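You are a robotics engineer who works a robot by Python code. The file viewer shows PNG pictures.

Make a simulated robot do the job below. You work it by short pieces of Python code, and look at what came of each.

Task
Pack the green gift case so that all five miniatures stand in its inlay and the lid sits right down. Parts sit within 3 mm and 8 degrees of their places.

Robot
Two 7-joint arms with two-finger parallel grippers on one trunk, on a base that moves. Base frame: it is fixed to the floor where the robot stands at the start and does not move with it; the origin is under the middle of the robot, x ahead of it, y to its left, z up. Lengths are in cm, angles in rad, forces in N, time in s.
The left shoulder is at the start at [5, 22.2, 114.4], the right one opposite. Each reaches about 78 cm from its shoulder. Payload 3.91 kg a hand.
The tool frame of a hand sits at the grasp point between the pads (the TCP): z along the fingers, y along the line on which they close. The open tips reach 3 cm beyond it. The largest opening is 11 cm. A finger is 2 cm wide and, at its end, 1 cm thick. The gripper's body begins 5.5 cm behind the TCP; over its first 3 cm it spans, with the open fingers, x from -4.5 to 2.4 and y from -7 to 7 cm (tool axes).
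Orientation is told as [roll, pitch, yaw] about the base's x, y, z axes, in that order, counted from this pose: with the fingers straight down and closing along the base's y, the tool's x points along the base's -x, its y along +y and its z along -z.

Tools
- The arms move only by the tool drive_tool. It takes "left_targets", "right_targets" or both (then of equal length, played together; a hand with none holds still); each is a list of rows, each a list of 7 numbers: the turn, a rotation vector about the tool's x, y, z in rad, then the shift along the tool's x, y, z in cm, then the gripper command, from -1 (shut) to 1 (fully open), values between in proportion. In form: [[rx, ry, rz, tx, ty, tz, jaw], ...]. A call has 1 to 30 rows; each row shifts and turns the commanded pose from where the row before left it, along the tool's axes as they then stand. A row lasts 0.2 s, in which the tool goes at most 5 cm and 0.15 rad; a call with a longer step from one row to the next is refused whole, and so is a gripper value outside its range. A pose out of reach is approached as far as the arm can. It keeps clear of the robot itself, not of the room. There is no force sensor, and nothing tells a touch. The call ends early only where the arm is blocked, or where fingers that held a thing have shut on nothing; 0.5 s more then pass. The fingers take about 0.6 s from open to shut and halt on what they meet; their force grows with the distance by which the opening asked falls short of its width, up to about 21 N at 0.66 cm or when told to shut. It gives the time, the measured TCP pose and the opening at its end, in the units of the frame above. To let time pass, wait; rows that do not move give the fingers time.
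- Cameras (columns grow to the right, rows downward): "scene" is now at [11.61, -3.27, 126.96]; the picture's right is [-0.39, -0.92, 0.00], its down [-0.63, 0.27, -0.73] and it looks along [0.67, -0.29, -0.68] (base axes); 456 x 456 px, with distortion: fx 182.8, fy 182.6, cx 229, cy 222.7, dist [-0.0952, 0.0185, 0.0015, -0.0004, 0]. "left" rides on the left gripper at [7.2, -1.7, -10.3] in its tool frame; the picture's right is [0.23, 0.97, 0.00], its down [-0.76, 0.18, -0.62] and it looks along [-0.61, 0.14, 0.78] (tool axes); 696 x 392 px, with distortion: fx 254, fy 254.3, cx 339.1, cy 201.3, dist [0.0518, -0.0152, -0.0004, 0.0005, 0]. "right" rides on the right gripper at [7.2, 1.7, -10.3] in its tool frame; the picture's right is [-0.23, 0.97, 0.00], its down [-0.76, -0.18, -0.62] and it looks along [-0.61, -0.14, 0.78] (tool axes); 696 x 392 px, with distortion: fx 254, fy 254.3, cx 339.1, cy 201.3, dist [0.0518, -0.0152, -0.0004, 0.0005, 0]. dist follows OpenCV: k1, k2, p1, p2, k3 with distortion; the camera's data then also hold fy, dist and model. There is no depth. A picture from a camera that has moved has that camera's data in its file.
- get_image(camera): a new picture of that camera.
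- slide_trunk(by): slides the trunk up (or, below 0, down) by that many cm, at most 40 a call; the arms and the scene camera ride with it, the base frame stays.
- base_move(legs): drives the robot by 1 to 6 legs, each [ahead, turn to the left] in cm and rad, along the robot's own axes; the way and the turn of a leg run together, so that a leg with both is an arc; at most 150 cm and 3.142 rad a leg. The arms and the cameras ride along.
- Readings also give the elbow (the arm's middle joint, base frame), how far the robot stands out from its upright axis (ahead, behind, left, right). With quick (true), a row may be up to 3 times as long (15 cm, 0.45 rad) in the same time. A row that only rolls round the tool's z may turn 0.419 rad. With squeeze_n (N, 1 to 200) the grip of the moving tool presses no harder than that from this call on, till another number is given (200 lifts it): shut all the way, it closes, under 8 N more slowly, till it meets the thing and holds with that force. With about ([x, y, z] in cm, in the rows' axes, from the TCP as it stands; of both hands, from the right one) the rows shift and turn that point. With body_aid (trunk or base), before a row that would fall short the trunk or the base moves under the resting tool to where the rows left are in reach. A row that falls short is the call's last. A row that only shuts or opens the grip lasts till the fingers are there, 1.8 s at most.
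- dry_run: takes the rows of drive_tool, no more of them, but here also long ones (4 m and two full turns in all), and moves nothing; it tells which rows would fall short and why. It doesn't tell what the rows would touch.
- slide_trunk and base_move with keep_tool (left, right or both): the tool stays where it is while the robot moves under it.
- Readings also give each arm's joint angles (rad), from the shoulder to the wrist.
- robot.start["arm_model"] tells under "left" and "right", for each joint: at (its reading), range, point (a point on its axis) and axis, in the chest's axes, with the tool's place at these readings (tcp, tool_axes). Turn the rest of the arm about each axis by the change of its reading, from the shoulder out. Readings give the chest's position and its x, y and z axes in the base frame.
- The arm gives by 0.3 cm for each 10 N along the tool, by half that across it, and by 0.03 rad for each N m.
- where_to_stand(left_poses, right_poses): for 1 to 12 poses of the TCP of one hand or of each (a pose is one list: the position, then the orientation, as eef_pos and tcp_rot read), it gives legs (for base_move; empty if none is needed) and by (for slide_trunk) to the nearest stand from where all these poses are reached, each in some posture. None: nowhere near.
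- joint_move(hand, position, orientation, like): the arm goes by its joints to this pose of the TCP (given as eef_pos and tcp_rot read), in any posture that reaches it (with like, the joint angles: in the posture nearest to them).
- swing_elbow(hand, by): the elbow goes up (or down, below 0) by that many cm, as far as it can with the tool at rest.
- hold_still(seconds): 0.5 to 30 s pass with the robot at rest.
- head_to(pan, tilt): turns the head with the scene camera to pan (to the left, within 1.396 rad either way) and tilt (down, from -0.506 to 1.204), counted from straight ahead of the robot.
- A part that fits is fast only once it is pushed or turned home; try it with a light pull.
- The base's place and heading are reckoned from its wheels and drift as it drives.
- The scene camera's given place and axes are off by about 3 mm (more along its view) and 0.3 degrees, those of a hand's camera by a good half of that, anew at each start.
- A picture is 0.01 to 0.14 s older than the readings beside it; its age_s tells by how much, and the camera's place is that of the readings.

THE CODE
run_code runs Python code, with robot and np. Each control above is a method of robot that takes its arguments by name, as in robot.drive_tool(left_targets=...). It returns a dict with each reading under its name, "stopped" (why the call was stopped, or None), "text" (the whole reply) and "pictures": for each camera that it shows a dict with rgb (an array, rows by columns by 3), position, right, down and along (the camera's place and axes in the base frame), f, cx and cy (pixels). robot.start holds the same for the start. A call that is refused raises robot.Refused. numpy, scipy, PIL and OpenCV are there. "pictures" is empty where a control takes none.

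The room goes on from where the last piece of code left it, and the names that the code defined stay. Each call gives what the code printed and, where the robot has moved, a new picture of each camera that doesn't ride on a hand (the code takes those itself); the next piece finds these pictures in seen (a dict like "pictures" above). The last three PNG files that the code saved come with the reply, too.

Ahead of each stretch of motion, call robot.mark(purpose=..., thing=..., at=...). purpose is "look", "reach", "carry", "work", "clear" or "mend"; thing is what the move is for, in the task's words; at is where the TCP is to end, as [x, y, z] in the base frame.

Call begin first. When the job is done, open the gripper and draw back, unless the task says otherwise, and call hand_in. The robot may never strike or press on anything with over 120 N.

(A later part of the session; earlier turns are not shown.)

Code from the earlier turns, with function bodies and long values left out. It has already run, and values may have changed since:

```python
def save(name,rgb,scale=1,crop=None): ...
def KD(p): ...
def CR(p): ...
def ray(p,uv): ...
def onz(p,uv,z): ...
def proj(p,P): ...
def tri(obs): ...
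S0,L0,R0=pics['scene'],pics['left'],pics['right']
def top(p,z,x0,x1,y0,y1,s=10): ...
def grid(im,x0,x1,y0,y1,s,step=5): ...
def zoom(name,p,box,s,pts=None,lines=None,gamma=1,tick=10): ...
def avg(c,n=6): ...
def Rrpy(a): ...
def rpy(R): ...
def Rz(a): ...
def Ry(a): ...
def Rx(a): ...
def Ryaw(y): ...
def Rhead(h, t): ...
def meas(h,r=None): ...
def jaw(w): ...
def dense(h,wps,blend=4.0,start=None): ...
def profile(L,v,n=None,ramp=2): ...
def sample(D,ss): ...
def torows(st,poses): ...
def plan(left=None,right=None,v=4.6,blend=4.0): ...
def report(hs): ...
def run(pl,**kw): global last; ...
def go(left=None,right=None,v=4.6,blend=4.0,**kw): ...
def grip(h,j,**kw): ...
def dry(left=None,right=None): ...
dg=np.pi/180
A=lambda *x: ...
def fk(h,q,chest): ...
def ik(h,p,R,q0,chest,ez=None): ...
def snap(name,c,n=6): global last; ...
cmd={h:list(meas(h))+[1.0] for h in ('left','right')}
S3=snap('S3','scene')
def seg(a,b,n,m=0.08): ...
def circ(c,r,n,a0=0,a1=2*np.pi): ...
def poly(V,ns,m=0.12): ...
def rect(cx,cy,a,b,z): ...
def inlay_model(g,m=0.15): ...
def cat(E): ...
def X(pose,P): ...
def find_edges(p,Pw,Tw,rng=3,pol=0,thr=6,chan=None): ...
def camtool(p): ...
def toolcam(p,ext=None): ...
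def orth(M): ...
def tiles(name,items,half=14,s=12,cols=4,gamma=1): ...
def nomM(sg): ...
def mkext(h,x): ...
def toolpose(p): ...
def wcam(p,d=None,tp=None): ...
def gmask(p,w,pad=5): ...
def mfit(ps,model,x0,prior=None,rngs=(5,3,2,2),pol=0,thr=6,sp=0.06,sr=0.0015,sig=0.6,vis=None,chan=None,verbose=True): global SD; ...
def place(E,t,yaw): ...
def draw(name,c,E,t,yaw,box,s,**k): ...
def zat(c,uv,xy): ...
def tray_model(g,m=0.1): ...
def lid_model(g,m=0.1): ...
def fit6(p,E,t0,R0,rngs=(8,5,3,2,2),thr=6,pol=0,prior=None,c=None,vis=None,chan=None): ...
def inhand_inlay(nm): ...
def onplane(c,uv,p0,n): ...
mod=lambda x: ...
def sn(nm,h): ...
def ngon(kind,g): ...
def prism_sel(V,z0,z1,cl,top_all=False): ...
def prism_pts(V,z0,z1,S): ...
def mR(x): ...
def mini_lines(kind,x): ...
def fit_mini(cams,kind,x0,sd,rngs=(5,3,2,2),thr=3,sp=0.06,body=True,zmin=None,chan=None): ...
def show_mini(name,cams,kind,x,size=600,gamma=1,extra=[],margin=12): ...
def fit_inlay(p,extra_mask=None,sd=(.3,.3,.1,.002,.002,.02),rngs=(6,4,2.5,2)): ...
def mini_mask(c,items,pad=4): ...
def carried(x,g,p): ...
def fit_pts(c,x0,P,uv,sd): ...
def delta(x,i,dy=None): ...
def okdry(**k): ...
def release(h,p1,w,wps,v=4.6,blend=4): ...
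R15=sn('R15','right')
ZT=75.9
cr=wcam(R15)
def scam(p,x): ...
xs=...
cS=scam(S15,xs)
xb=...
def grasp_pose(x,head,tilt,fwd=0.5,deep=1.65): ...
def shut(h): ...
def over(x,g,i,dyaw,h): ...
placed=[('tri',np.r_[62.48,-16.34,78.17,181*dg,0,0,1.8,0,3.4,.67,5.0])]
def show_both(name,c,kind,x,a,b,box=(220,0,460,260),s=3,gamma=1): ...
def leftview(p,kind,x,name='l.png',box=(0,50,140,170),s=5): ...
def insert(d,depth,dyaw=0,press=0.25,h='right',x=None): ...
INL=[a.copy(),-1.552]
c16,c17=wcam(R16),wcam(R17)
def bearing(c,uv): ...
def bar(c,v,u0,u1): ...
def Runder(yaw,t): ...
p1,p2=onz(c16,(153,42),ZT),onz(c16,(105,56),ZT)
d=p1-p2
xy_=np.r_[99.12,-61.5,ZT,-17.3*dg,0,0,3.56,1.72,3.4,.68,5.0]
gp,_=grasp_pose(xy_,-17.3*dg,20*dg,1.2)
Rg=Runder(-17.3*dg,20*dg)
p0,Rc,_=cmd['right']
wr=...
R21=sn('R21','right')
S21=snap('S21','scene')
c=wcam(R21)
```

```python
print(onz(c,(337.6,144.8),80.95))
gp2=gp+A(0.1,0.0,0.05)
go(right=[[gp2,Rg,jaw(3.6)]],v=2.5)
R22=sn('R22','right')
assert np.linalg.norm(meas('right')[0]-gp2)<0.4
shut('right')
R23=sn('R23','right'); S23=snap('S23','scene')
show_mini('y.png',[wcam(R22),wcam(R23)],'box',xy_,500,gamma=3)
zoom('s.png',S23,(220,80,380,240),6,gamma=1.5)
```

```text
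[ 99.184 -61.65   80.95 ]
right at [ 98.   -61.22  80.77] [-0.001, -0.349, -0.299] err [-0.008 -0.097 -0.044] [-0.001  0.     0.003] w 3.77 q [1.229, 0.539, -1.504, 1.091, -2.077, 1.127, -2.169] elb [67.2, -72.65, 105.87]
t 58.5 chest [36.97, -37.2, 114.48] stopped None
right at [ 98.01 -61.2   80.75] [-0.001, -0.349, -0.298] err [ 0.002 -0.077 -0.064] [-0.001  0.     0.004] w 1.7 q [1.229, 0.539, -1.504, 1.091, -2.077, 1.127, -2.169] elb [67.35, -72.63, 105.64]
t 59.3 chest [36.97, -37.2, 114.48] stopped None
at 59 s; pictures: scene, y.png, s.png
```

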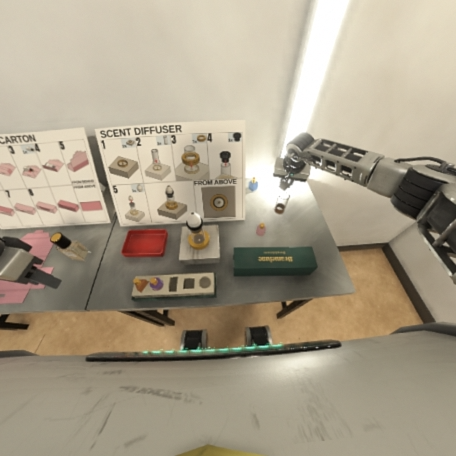

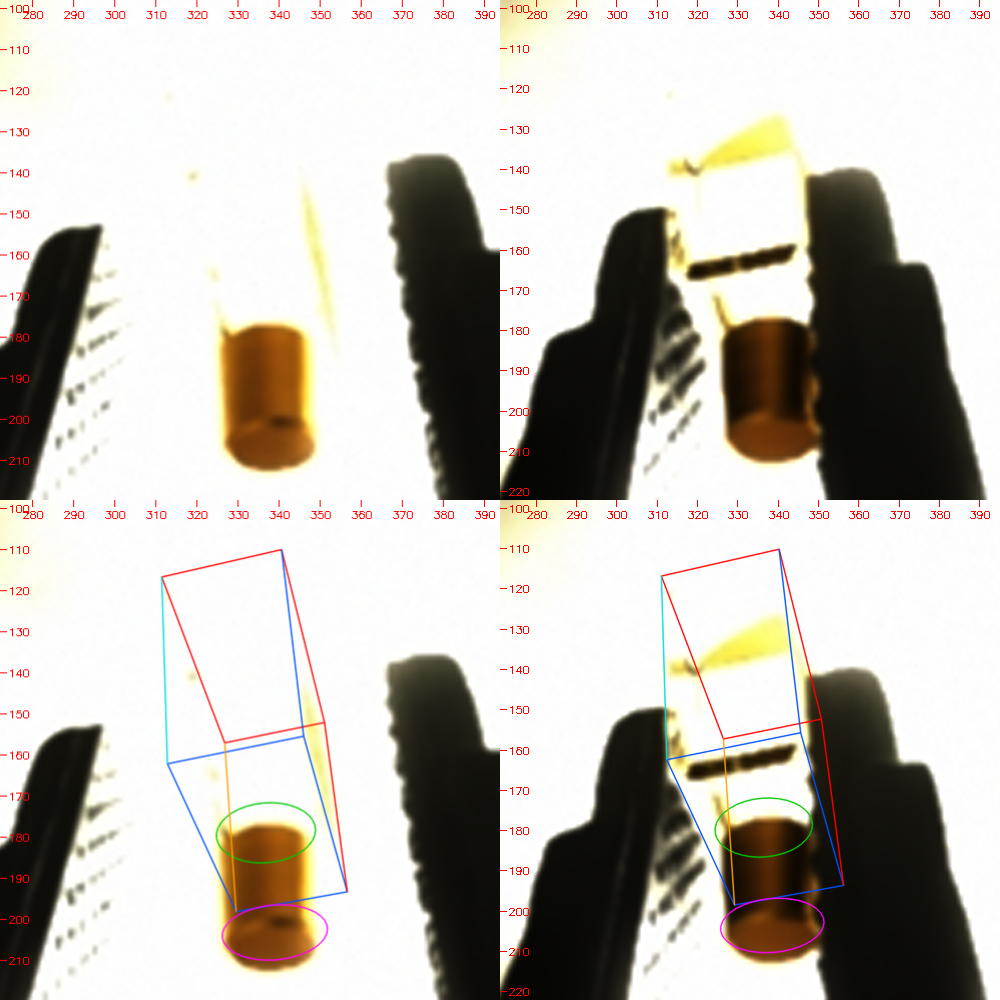

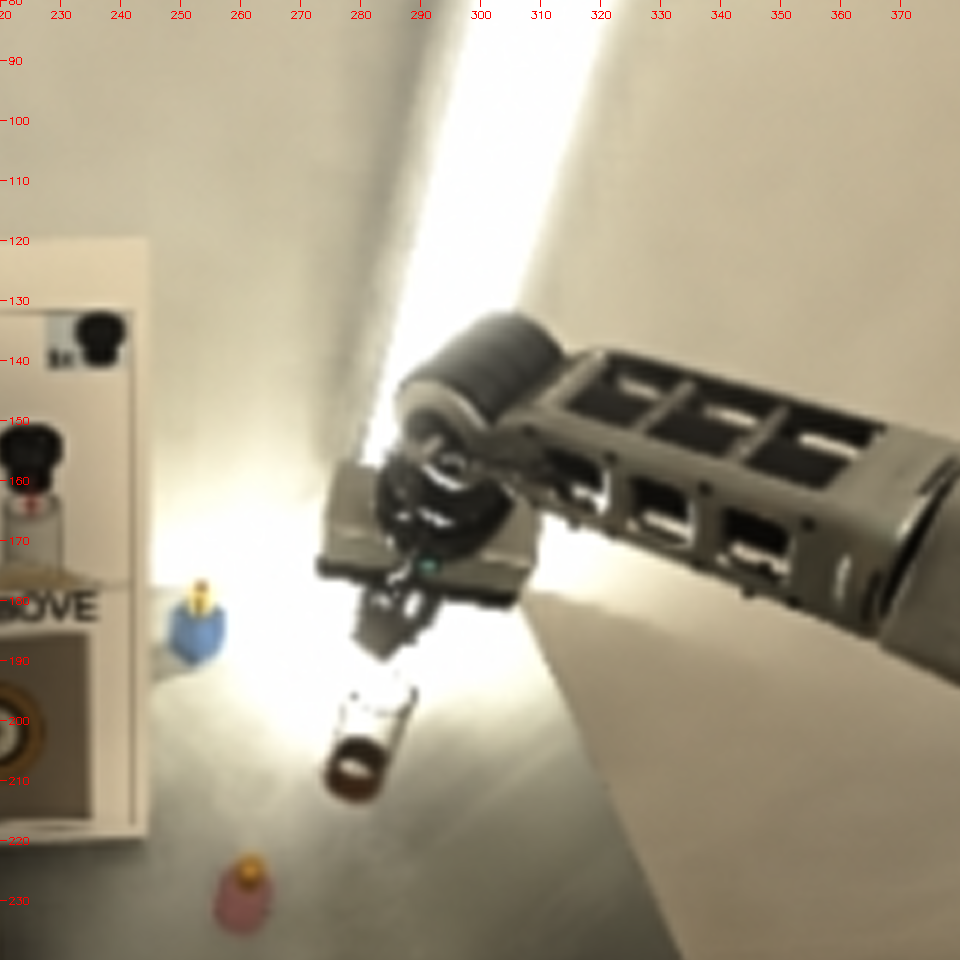

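```python
G=toolpose(R23); xh=xy_.copy(); xh[:2]+=(0.1,-0.05); xh[3]=-0.298
tp_,Rt=over(xh,G,0,(INL[1]+np.pi/2)-xh[3],0.9); print(tp_)
robot.mark(purpose="carry",thing="the yellow miniature",at=list(tp_-A(0,0,2.35)))
wr=[[gp2+A(-0.7,0,11.3),Rg,-1],[A(71,-48,92),Rt,-1],[A(62.5,-36,89.5),Rt,-1],[tp_+A(0,-0.3,2.3),Rt,-1],[tp_,Rt,-1]]
assert okdry(right=wr)
go(right=wr,blend=6)
R24=sn('R24','right'); L24=sn('L24','left')
xc=carried(xh,G,R24); print(xc)
a,b,c=fit_inlay(R24,mini_mask(wcam(R24),[('box',xc)]+placed))
delta(xc,0,np.pi/2)
show_both('r.png',c,'box',xc,a,b,box=(265,80,405,230),s=5)
cl=leftview(L24,'box',xc)
save('r2.png',R24['rgb'],2)
```

```text
[ 61.424 -24.306  85.348]
every row is in reach
right at [ 61.4  -24.07  85.4 ] [0.001, -0.349, 0.016] err [-0.024  0.236  0.052] [0.001 0.    0.001] w 1.7 q [1.307, -0.274, -1.819, 1.824, -2.155, 1.658, -1.004] elb [69.03, -49.34, 106.81]
t 63.4 chest [36.97, -37.2, 114.49] stopped None
[ 62.665 -24.083  80.514   0.018   0.002   0.      3.56    1.72    3.4
   0.68    5.   ]
  n 127 mad 0.32 dx [ 0.123 -0.071  0.1   -0.001  0.001  0.001] sd [0.011 0.011 0.012 0.002 0.002 0.002]
pocket [ 62.817 -24.41   79.699] mini [ 62.665 -24.083  80.514   0.018   0.002   0.   ] delta [ 0.152 -0.327 -0.815] dyaw 0.0014888899370486541
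  n 31 mad 0.14 dx [-0.012 -0.194 -0.035  0.001 -0.    -0.002] sd [0.031 0.063 0.059 0.002 0.002 0.003]
at 63 s; pictures: scene, r.png, l.png, r2.png
```

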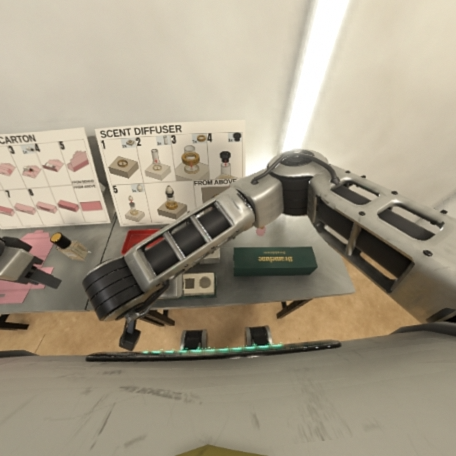

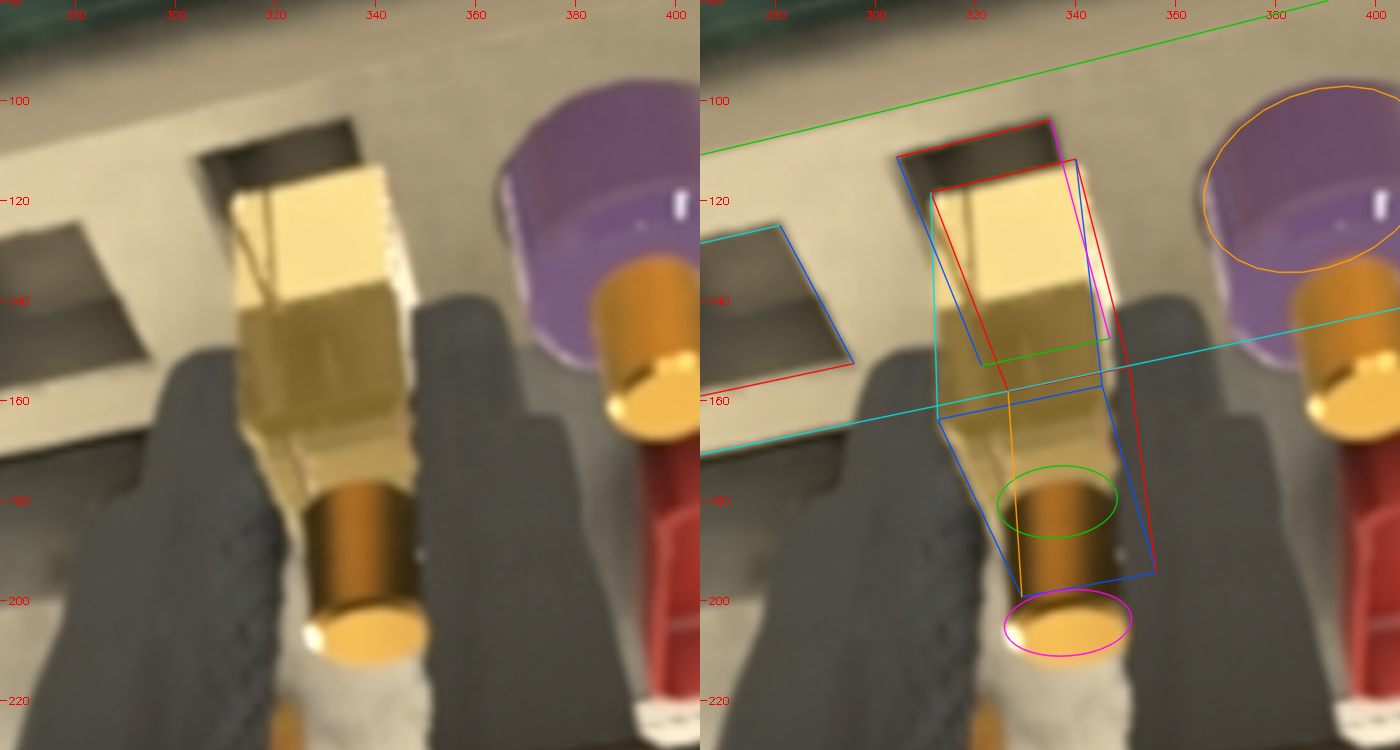

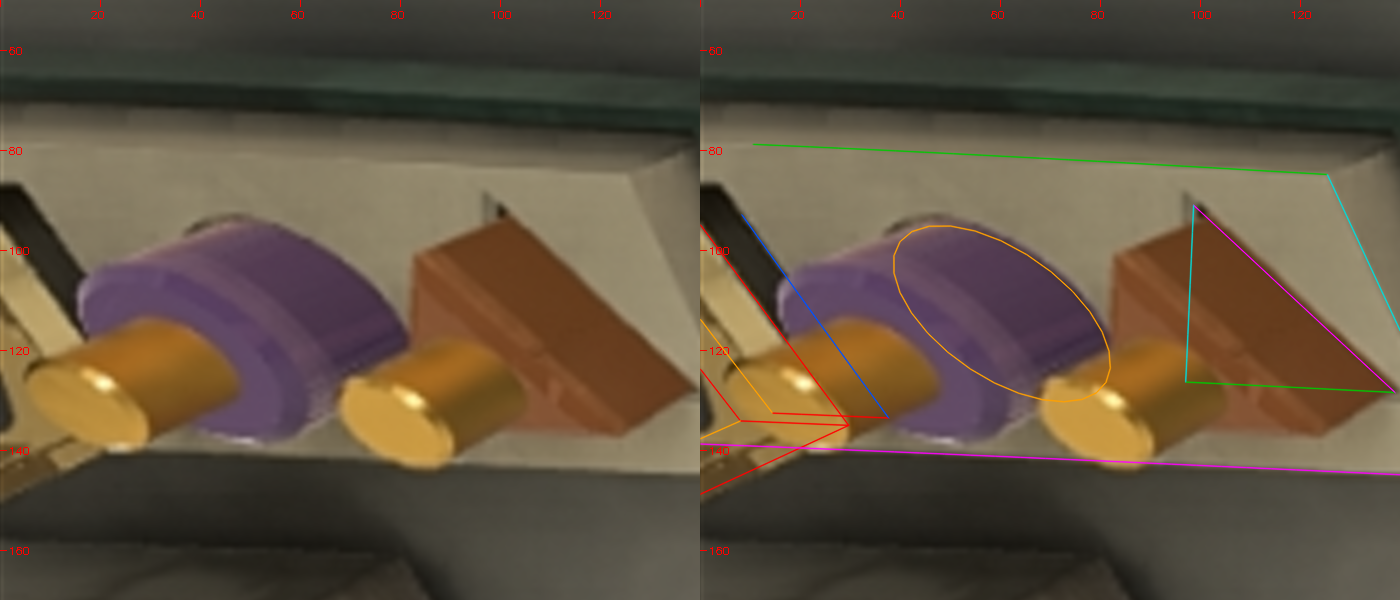

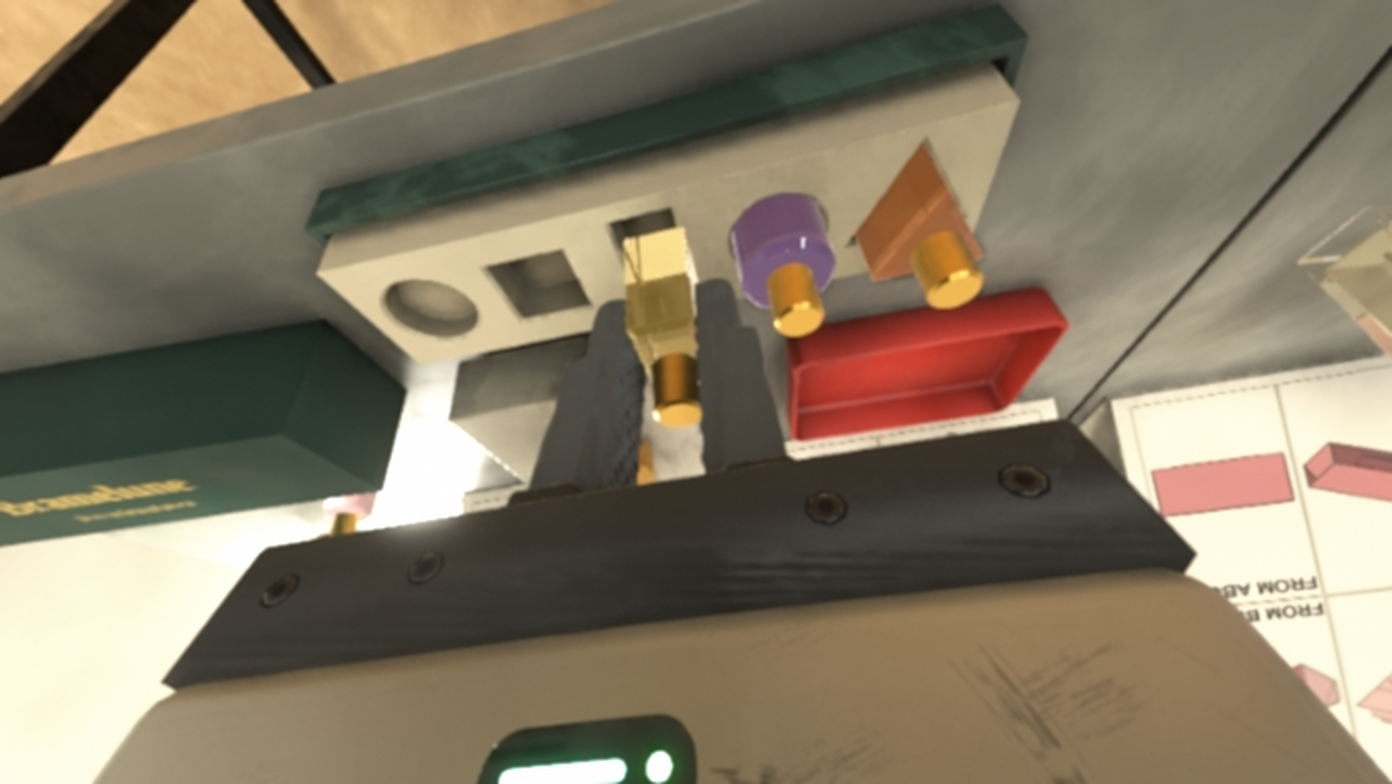

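```python
zoom('r.png',c,(295,95,355,135),18)
for z in (80.45,80.55,80.65):
    p1,p2=onz(c,(311.2,119),z),onz(c,(341.5,112.7),z); print(z,(p1+p2)/2,np.linalg.norm(p1-p2))
p1,p2=onz(c,(304,111.2),a[2]),onz(c,(335,103.6),a[2]); print('pocket near edge',(p1+p2)/2,np.linalg.norm(p1-p2))
```

```text
80.45 [ 61.002 -24.093  80.45 ] 1.8021734674829621
80.55 [ 60.921 -24.079  80.55 ] 1.7872081595408316
80.65 [ 60.839 -24.065  80.65 ] 1.772242851598697
pocket near edge [ 60.92  -24.452  79.699] 1.9126483860520351
at 63 s; pictures: r.png
```

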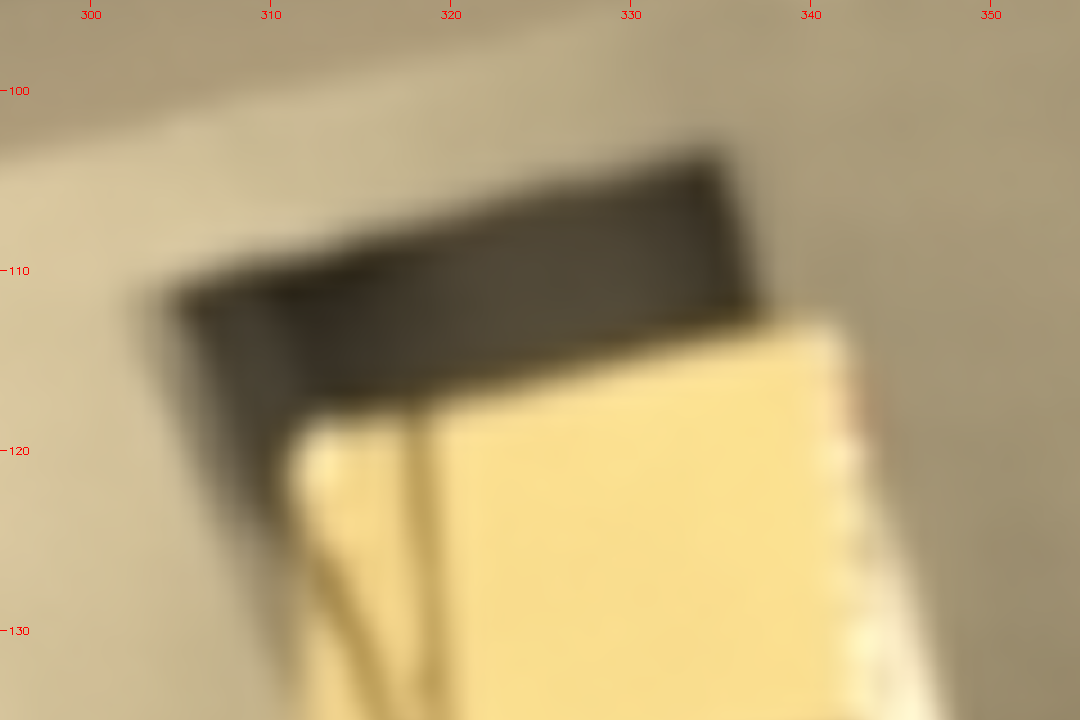

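```python
p0,Rc,_=cmd['right']
go(right=[[p0+A(0.09,-0.35,-0.55),Rc,-1]],v=0.7)
R25=sn('R25','right')
xh2=xc.copy(); xh2[:3]=(60.92+1.8,-24.08+0.03,80.55); xh2[6]=3.6; xh2[7]=1.78; G=toolpose(R24)
xc=carried(xh2,G,R25)
a,b,c=fit_inlay(R25,mini_mask(wcam(R25),[('box',xc)]+placed))
d,e=delta(xc,0,np.pi/2)
show_both('r.png',c,'box',xc,a,b,box=(290,90,360,150),s=10)
```

```text
right at [ 61.45 -24.4   84.78] [0.001, -0.349, 0.016] err [-0.064  0.256 -0.018] [0.001 0.    0.001] w 1.7 q [1.302, -0.262, -1.833, 1.834, -2.168, 1.648, -1.0] elb [69.49, -49.48, 106.35]
t 64.0 chest [36.97, -37.19, 114.49] stopped None
  n 122 mad 0.32 dx [ 0.061  0.019  0.031 -0.002  0.001  0.   ] sd [0.011 0.012 0.011 0.002 0.002 0.002]
pocket [ 62.755 -24.321  79.63 ] mini [ 62.781 -24.417  79.977   0.017   0.003   0.   ] delta [-0.027  0.097 -0.348] dyaw 0.0019422318590489596
at 64 s; pictures: scene, r.png
```

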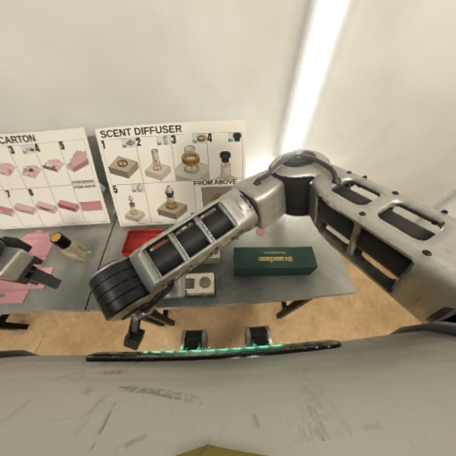

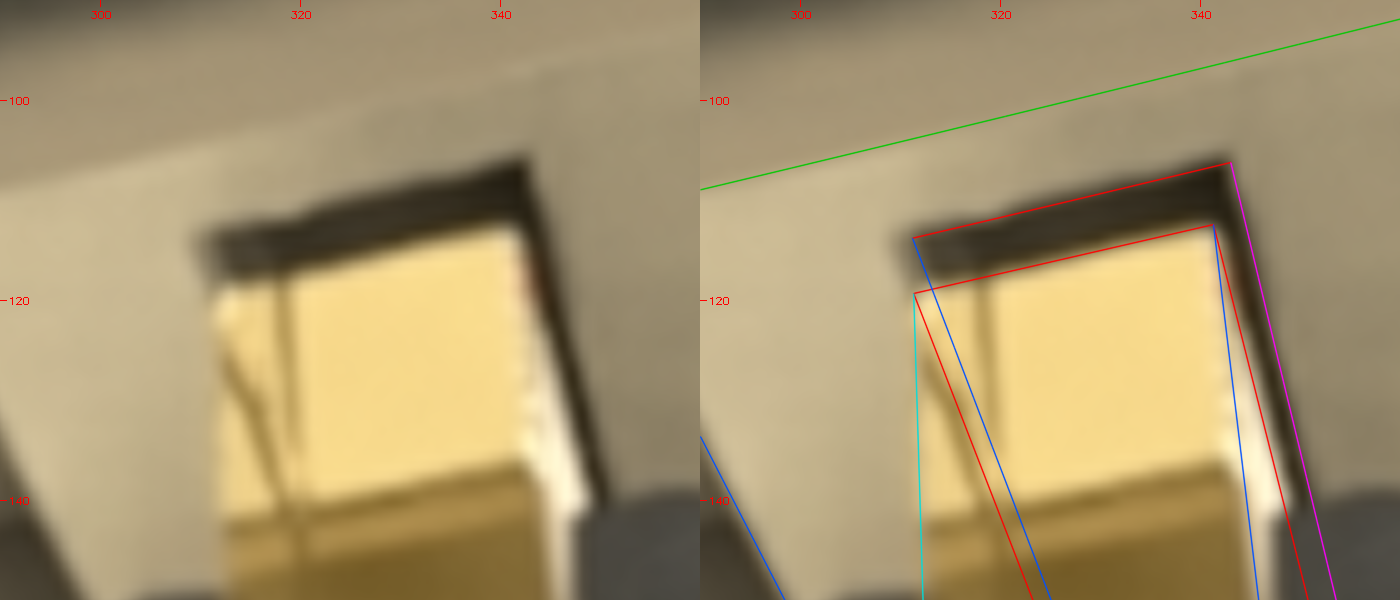

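```python
print(insert(A(-0.03,0.07,-0.35),1.42))
R26=sn('R26','right'); L26=sn('L26','left')
xc=carried(xh2,G,R26)
a,b,c=fit_inlay(R26,mini_mask(wcam(R26),[('box',xc)]+placed)); delta(xc,0,np.pi/2)
show_both('r.png',c,'box',xc,a,b,box=(265,80,405,230),s=5)
xb,cs_=fit_mini([c16,cr,cS],'box',xb,[1,1,.05,.5,0,0,.1,.1,.05,.03,.05],rngs=(3,2,1.5)); print(xb[3]/dg)
```

```text
right at [ 61.42 -24.56  84.11] [0.006, -0.348, 0.017] err [-0.064  0.026  0.212] [0.006 0.001 0.004] w 1.7 q [1.278, -0.257, -1.845, 1.827, -2.194, 1.642, -1.004] elb [68.58, -49.52, 105.81]
t 65.1 chest [36.97, -37.18, 114.44] stopped None
right at [ 61.45 -24.59  82.96] [0.004, -0.35, 0.015] err [-0.034 -0.004  0.182] [ 0.004 -0.001  0.002] w 1.7 q [1.265, -0.26, -1.871, 1.808, -2.211, 1.621, -1.004] elb [68.83, -49.23, 105.55]
t 66.1 chest [36.96, -37.19, 114.45] stopped None
True
  n 104 mad 0.39 dx [ 0.088 -0.063 -0.037 -0.002  0.001 -0.001] sd [0.013 0.015 0.01  0.002 0.002 0.002]
pocket [ 62.781 -24.403  79.562] mini [ 62.822 -24.476  78.083   0.018   0.005  -0.001] delta [-0.041  0.074  1.479] dyaw 0.0003193431787029688
   [(32, 0.14), (58, 0.15), (60, 0.1)] 
   x [ 99.524 -49.371  75.891   0.593  -0.      0.      2.425   2.406   3.388
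   0.636   5.04 ] 
   sd [0.046 0.045 0.043 0.013 0.    0.    0.038 0.023 0.034 0.015 0.036] cam [ 0.016  0.008  0.016 -0.031 -0.008 -0.028  0.014  0.001  0.019]
33.999578076307515
at 66 s; pictures: scene, r.png
```

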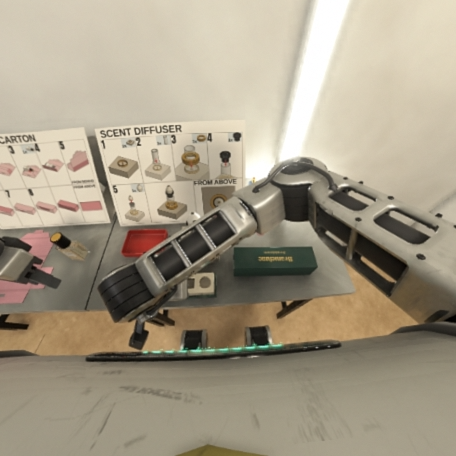

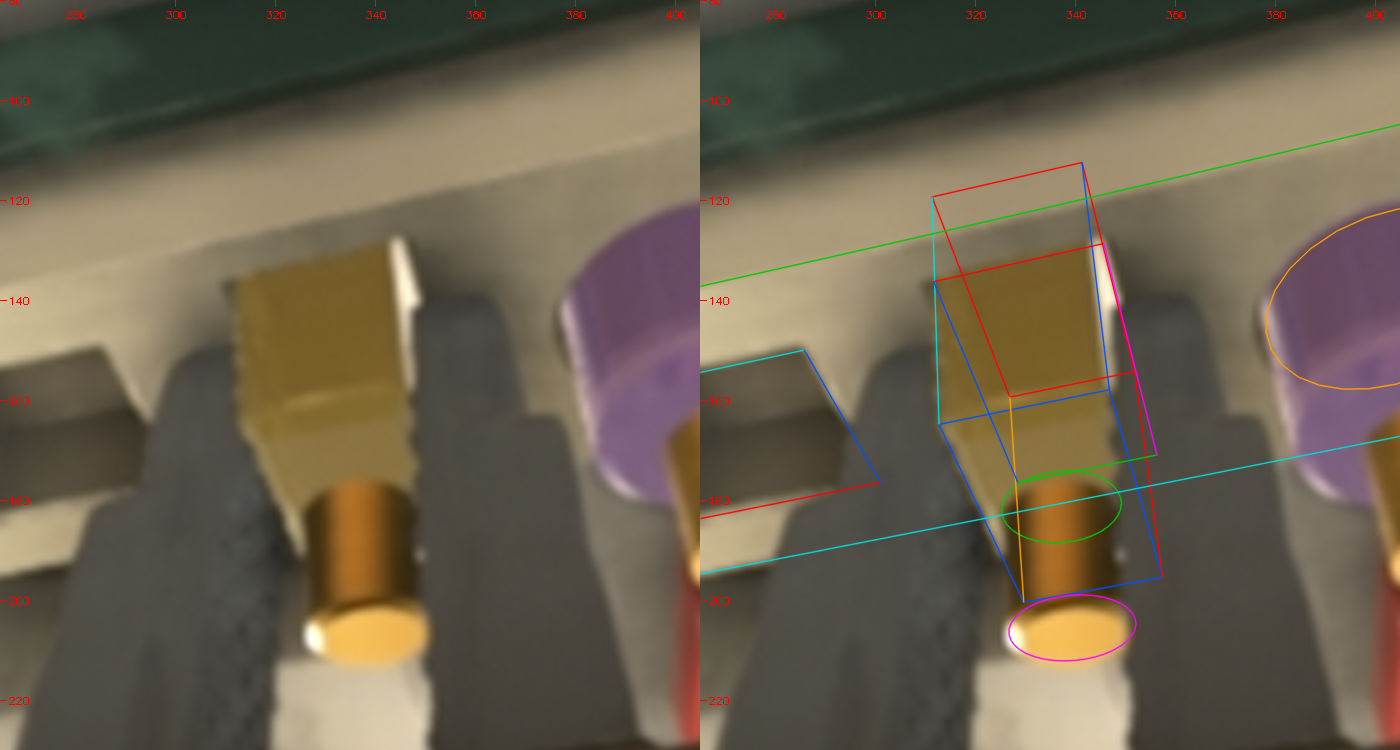

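```python
placed.append(('box',xc.copy()))
tc=toolcam(R26)
for uv in ((532,210),(598,277),(133,274),(83,343),(610,292),(690,385)): print(uv,onplane(tc,uv,A(2.3,0,0),A(1,0,0)))
xb[6:]=(2.42,2.42,3.4,.68,5.0)
gp,Rg=grasp_pose(xb,34*dg,35*dg,0.55); print(gp)
p0,Rc,_=cmd['right']
wr=[[p0+A(0,0,5.5),Rc,jaw(2.4)],[A(63.5,-36,91),Runder(-15*dg,12*dg),jaw(3)],[A(73,-51,94),Runder(-70*dg,0),jaw(4)],[A(91,-56.5,92),Rg,jaw(4)],[gp+A(-2.3,-2.3,5.5),Rg,jaw(4)]]
assert okdry(right=wr+[[gp,Rg,0],[gp+A(-4,-4,11),Rg,0],[A(70,-54,91.5),Rhead(80*dg,35*dg),0],[A(62.8,-40,90),Rhead(91*dg,35*dg),0],[A(62.8,-29.5,83),Rhead(91*dg,35*dg),0]])
robot.mark(purpose="clear",thing="the yellow miniature",at=list(wr[0][0]))
run({'right':[[p0+A(0,0,0.2),Rc,-1],[p0+A(0,0,0.2),Rc,jaw(2.4)]]})
robot.mark(purpose="reach",thing="the blue miniature",at=list(gp))
go(right=wr,blend=4)
R27=sn('R27','right'); L27=sn('L27','left'); S27=snap('S27','scene')
xb,cs_=fit_mini([wcam(R27),c16,cr,cS],'box',xb,[1,1,.05,.5,0,0,.05,.05,.05,.03,.05],rngs=(3,2,1.5)); print(xb[3]/dg)
show_mini('b.png',cs_[:1],'box',xb,500)
zoom('r.png',R27,(0,0,696,392),2,gamma=1.3,tick=20)
zoom('s.png',S27,(120,80,400,310),4,gamma=1.3)
```

```text
(532, 210) [ 2.3    5.363 -5.589]
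(598, 277) [ 2.3    5.415 -7.402]
(133, 274) [ 2.3   -5.291 -5.613]
(83, 343) [ 2.3   -5.228 -7.472]
(610, 292) [ 2.3    5.388 -7.688]
(690, 385) [ 2.3    5.348 -9.011]
[ 98.344 -50.166  80.631]
every row is in reach
right at [ 61.51 -24.6   82.94] [-0.004, -0.351, 0.02] err [ 0.026 -0.014 -0.038] [-0.004 -0.002  0.004] w 2.43 q [1.267, -0.264, -1.871, 1.806, -2.204, 1.627, -1.005] elb [68.96, -49.67, 105.34]
t 66.8 chest [36.9, -37.25, 114.39] stopped None
right at [ 95.98 -52.34  86.3 ] [-0.001, 0.608, -2.551] err [-0.064  0.126  0.169] [-0.001  0.003 -0.002] w 4.01 q [1.138, 0.679, -1.323, 1.442, -2.004, 0.897, 0.19] elb [64.5, -76.57, 104.8]
t 72.5 chest [36.89, -37.26, 114.37] stopped None
   [(67, 0.19), (32, 0.17), (57, 0.17), (60, 0.19)] 
   x [ 99.573 -49.347  75.891   0.589  -0.      0.      2.458   2.452   3.393
   0.706   4.978] 
   sd [0.037 0.037 0.042 0.009 0.    0.    0.023 0.016 0.034 0.009 0.032] cam [-0.051 -0.037 -0.077  0.04   0.011  0.034 -0.011  0.009  0.016  0.022
  0.017  0.026]
33.77092183355479
at 72 s; pictures: scene, b.png, r.png, s.png
```

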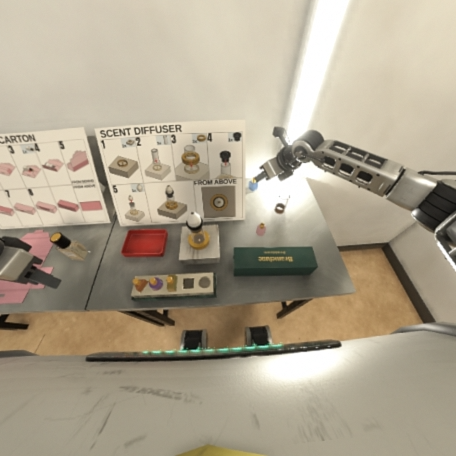

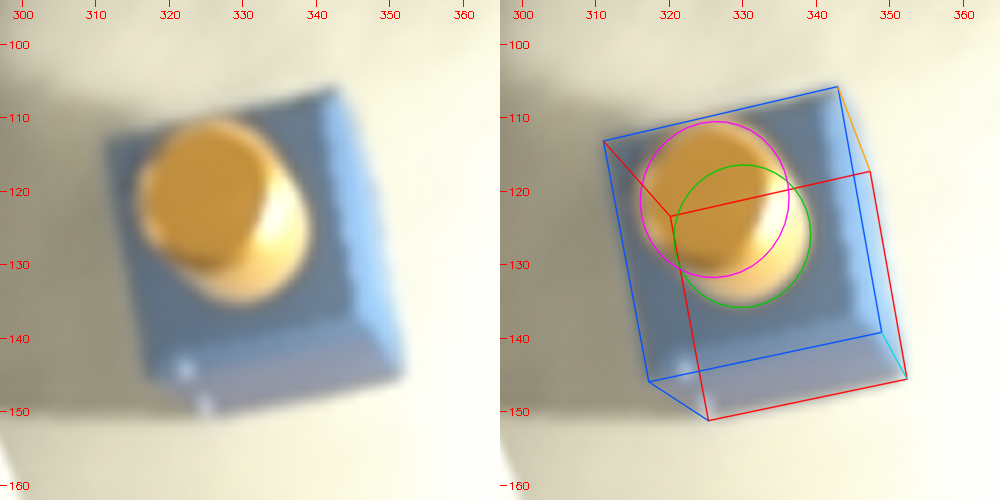

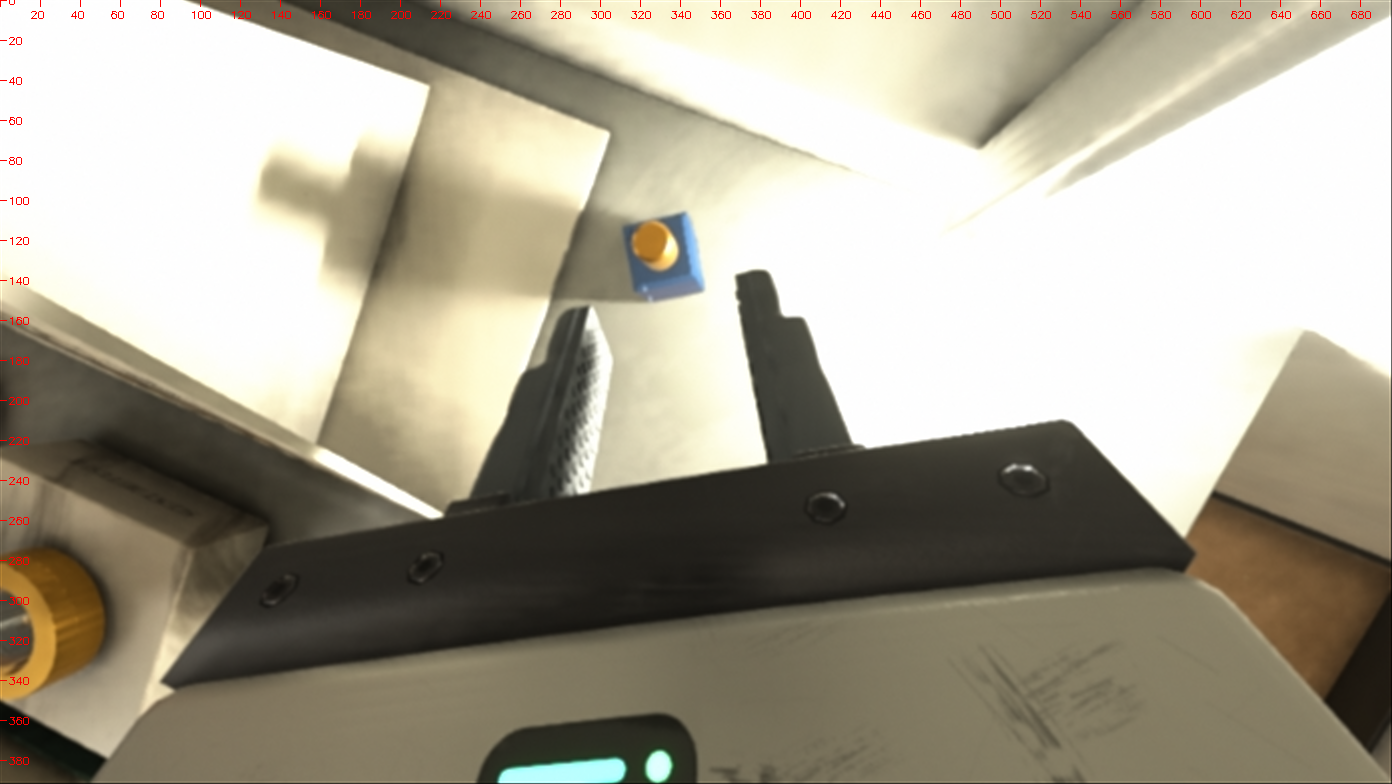

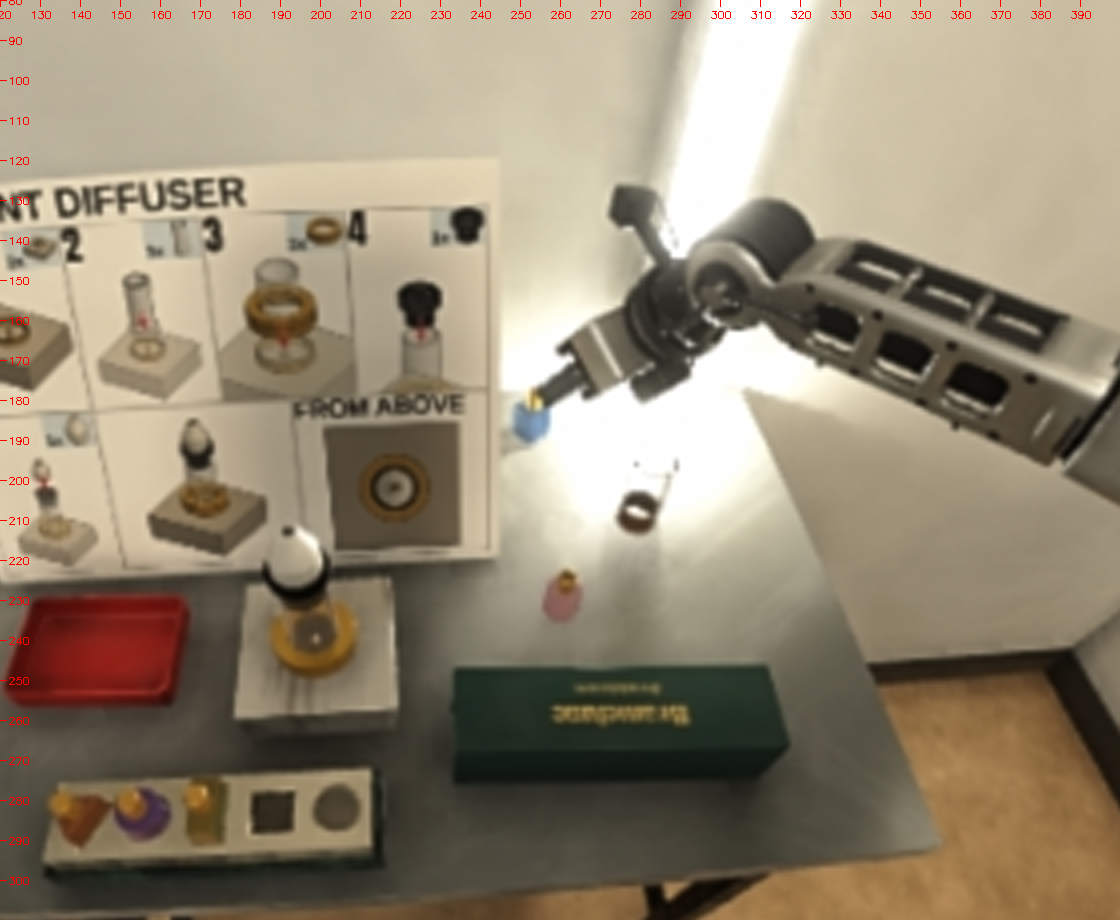

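```python
t,R=toolpose(R27); cS27=scam(S27,xs)
gp,Rg=grasp_pose(xb,33.8*dg,35*dg,0.55)
mn=9
for uv in ((283,180),(293,173),(278,175),(269,180),(304,162)):
    q=R.T@(onplane(cS27,uv,t,R[:,1])-t); w=gp+Rg@q; rr=np.hypot(w[0]-87.55,w[1]+56.9)
    print(uv,q,w,'to glass rim',np.hypot(max(rr-2,0),max(w[2]-84.3,0))); mn=min(mn,np.hypot(max(rr-2,0),max(w[2]-84.3,0)))
assert mn>1.2
go(right=[[gp+A(-0.8,-0.55,2.2),Rg,jaw(4)],[gp,Rg,jaw(4)]],v=2.5,blend=2)
R28=sn('R28','right')
assert np.linalg.norm(meas('right')[0]-gp)<0.4
shut('right')
R29=sn('R29','right')
x1,cs_=fit_mini([wcam(R29)],'box',xb,[.3,.3,.03,.02,.005,.005,.02,.02,.05,.03,.05],sp=1e-4)
show_mini('b.png',[wcam(R28),cs_[0]],'box',x1,500,margin=12)
```

```text
(283, 180) [-4.823  0.    -5.915] [ 92.288 -54.224  82.704] to glass rim 3.441507962441932
(293, 173) [ -4.357   0.    -10.909] [ 90.225 -55.605  87.061] to glass rim 2.927651317862345
(278, 175) [-2.746 -0.    -4.978] [ 94.148 -52.979  83.127] to glass rim 5.675537974920154
(269, 180) [-2.686 -0.     0.129] [ 96.624 -51.322  78.978] to glass rim 8.651227501605126
(304, 162) [ -3.18    0.    -16.062] [ 88.57  -56.713  91.958] to glass rim 7.657758559332592
right at [ 98.23 -50.    80.79] [-0.001, 0.608, -2.549] err [-0.16   0.139  0.166] [-0.001  0.003  0.003] w 4.01 q [1.08, 0.517, -1.344, 1.192, -2.016, 0.787, 0.106] elb [65.85, -72.28, 102.04]
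t 73.9 chest [36.9, -37.25, 114.37] stopped None
right at [ 98.22 -50.02  80.78] [-0.001, 0.608, -2.551] err [-0.17   0.119  0.156] [-0.001  0.003  0.001] w 2.42 q [1.08, 0.517, -1.344, 1.194, -2.018, 0.787, 0.108] elb [65.85, -72.28, 102.04]
t 74.7 chest [36.9, -37.25, 114.37] stopped None
   [(31, 0.11)] 
   x [ 99.441 -49.137  75.901   0.592  -0.004   0.008   2.479   2.452   3.406
   0.696   4.993] 
   sd [0.018 0.025 0.03  0.012 0.005 0.004 0.016 0.02  0.045 0.011 0.048] cam [ 0. -0. -0.]
at 75 s; pictures: scene, b.png
```

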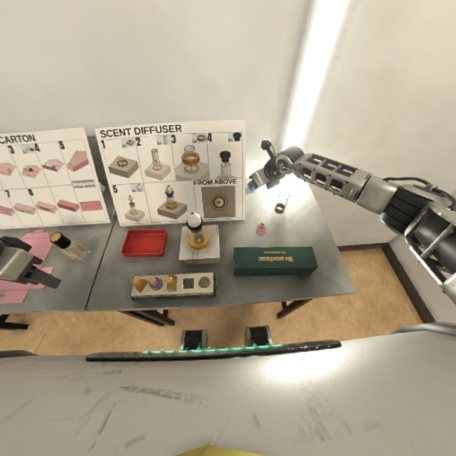

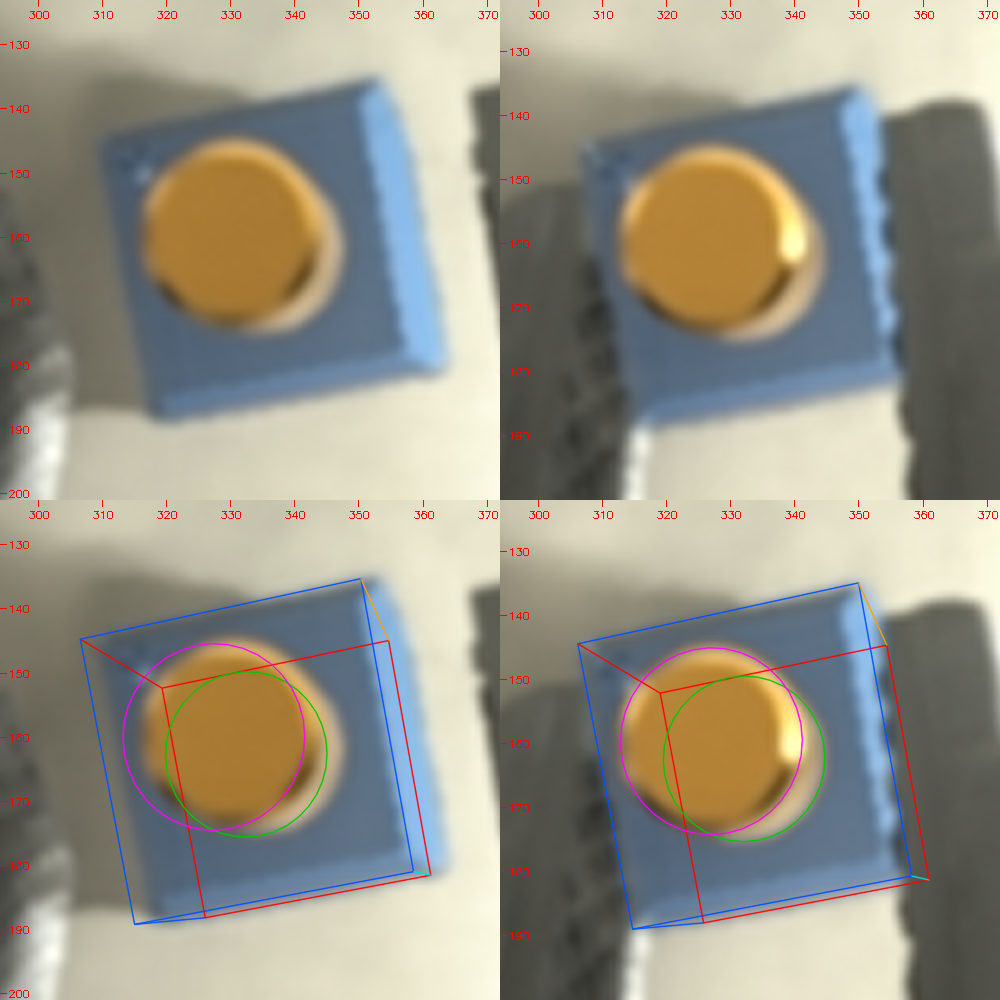

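```python
G=toolpose(R29); xh=x1.copy(); xh[4:6]=0; xh[:2]+=A(0.008,0.004)*3.4*0.8
INL=[A(62.7,-24.38,79.62),-1.552]
tp_,Rt=over(xh,G,1,(INL[1]+np.pi)-xh[3],0.8); print(tp_)
robot.mark(purpose="carry",thing="the blue miniature",at=list(tp_-A(0,0,2.25)))
wr=[[gp+A(-0.5,-0.8,4),Rg,-1],[gp+A(-3.5,-4,11.8),Rg,-1],[A(70,-53,92),Rhead(80*dg,35*dg),-1],[A(62.9,-40,89.5),Rt,-1],[tp_+A(0,-0.3,2.3),Rt,-1],[tp_,Rt,-1]]
assert okdry(right=wr)
go(right=wr,blend=6)
R30=sn('R30','right')
xc=carried(xh,G,R30); print(xc)
a,b,c=fit_inlay(R30,mini_mask(wcam(R30),[('box',xc)]+placed))
delta(xc,1,np.pi)
x1,cs_=fit_mini([wcam(R30)],'box',xc,[.2,.2,.1,0.01,.003,.003,0,0,0,0,0],sp=1e-4,rngs=(2,1.5,1.2)); delta(x1,1,np.pi)
show_both('r.png',c,'box',xc,a,b)
```

```text
[ 62.854 -29.81   85.249]
every row is in reach
right at [ 62.74 -29.81  85.11] [-0.004, 0.608, -1.558] err [-0.114  0.    -0.139] [-0.003  0.003 -0.001] w 2.42 q [0.934, 0.417, -1.513, 2.157, -2.234, 1.103, 0.112] elb [64.65, -69.26, 97.94]
t 78.5 chest [36.9, -37.25, 114.41] stopped None
[ 62.751 -28.339  80.268   1.588   0.      0.002   2.479   2.452   3.406
   0.696   4.993]
  n 52 mad 0.09 dx [-0.045  0.163 -0.031 -0.    -0.     0.005] sd [0.008 0.022 0.042 0.002 0.002 0.002]
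pocket [ 62.751 -28.195  79.59 ] mini [ 62.751 -28.339  80.268   1.588   0.      0.002] delta [ 0.     0.143 -0.679] dyaw 0.0072726403924283645
   [(31, 0.17)] 
   x [ 62.749 -28.314  80.181   1.585   0.002   0.002   2.479   2.452   3.406
   0.696   4.993] 
   sd [0.024 0.016 0.074 0.009 0.003 0.003 0.    0.    0.    0.    0.   ] cam [ 0. -0.  0.]
pocket [ 62.751 -28.195  79.59 ] mini [ 62.749 -28.314  80.181   1.585   0.002   0.002] delta [ 0.002  0.118 -0.592] dyaw 0.009705404038411913
at 79 s; pictures: scene, r.png
```

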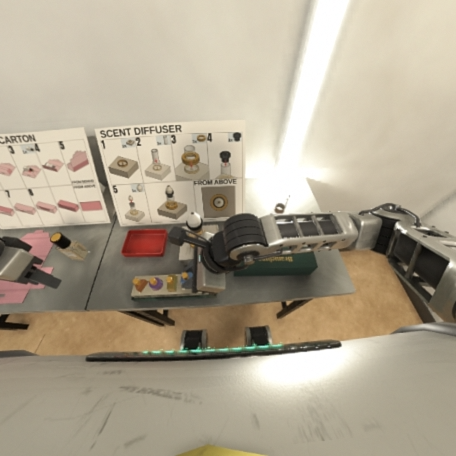

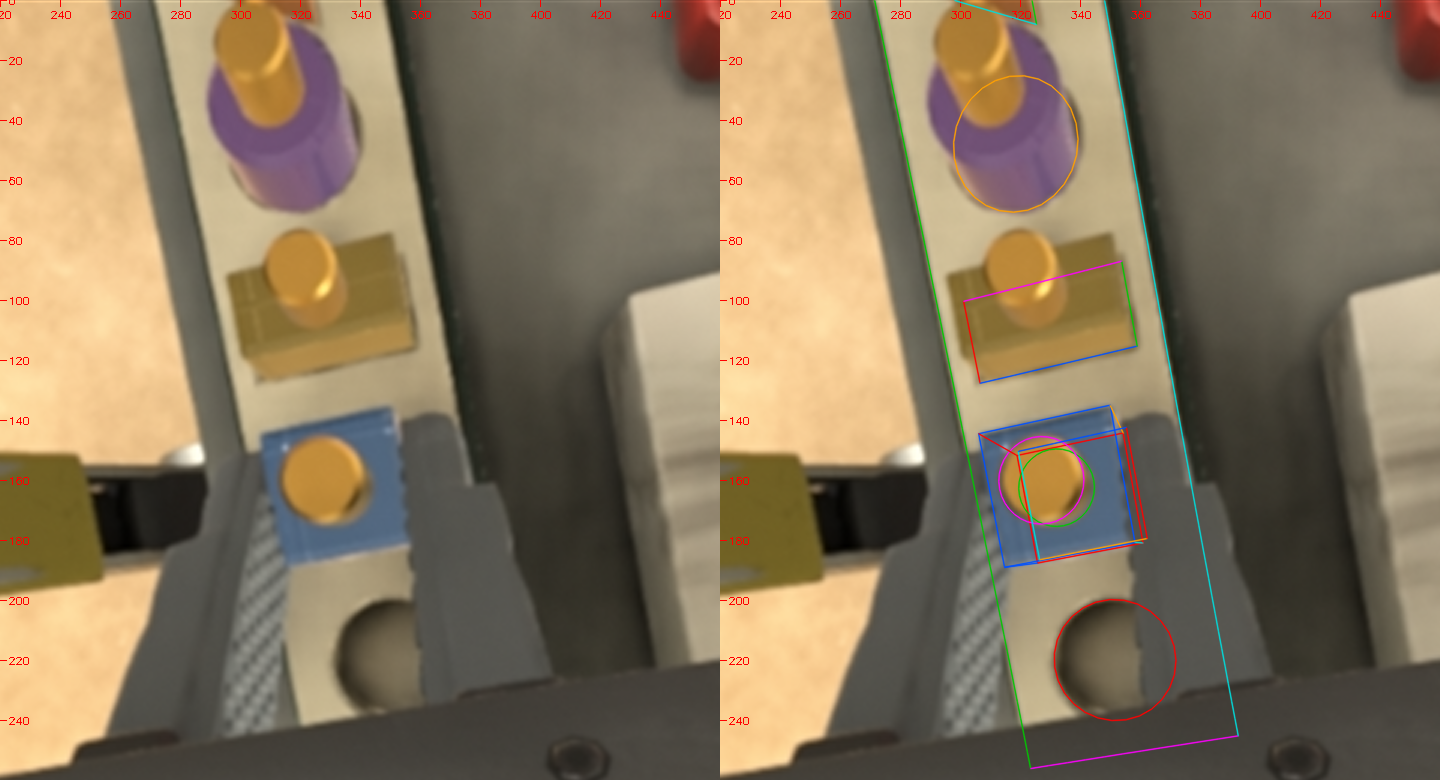

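```python
print(insert(A(0.0,0.13,-0.65),1.45,dyaw=0.006,x=xc))
R31=sn('R31','right')
xc=carried(xh,G,R31)
a,b,c=fit_inlay(R31,mini_mask(wcam(R31),[('box',xc)]+placed)); delta(xc,1,np.pi)
show_both('r.png',c,'box',xc,a,b)
```

```text
right at [ 62.86 -29.7   84.17] [-0.005, 0.609, -1.549] err [-0.003 -0.02   0.121] [-0.002  0.004  0.002] w 2.42 q [0.93, 0.414, -1.543, 2.129, -2.246, 1.07, 0.099] elb [64.66, -69.09, 97.7]
t 79.8 chest [37.01, -37.11, 114.49] stopped None
right at [ 62.94 -29.71  82.97] [-0.005, 0.609, -1.549] err [ 0.077 -0.03   0.071] [-0.002  0.004  0.002] w 2.42 q [0.915, 0.415, -1.557, 2.107, -2.262, 1.047, 0.082] elb [64.25, -69.33, 97.21]
t 80.9 chest [37.01, -37.11, 114.48] stopped None
True
  n 42 mad 0.10 dx [ 0.033  0.076  0.005 -0.     0.     0.007] sd [0.007 0.021 0.037 0.002 0.002 0.002]
pocket [ 62.836 -28.281  79.625] mini [ 62.863 -28.185  78.122   1.596   0.001   0.002] delta [-0.026 -0.097  1.504] dyaw 0.0006347350177291489
at 81 s; pictures: scene, r.png
```

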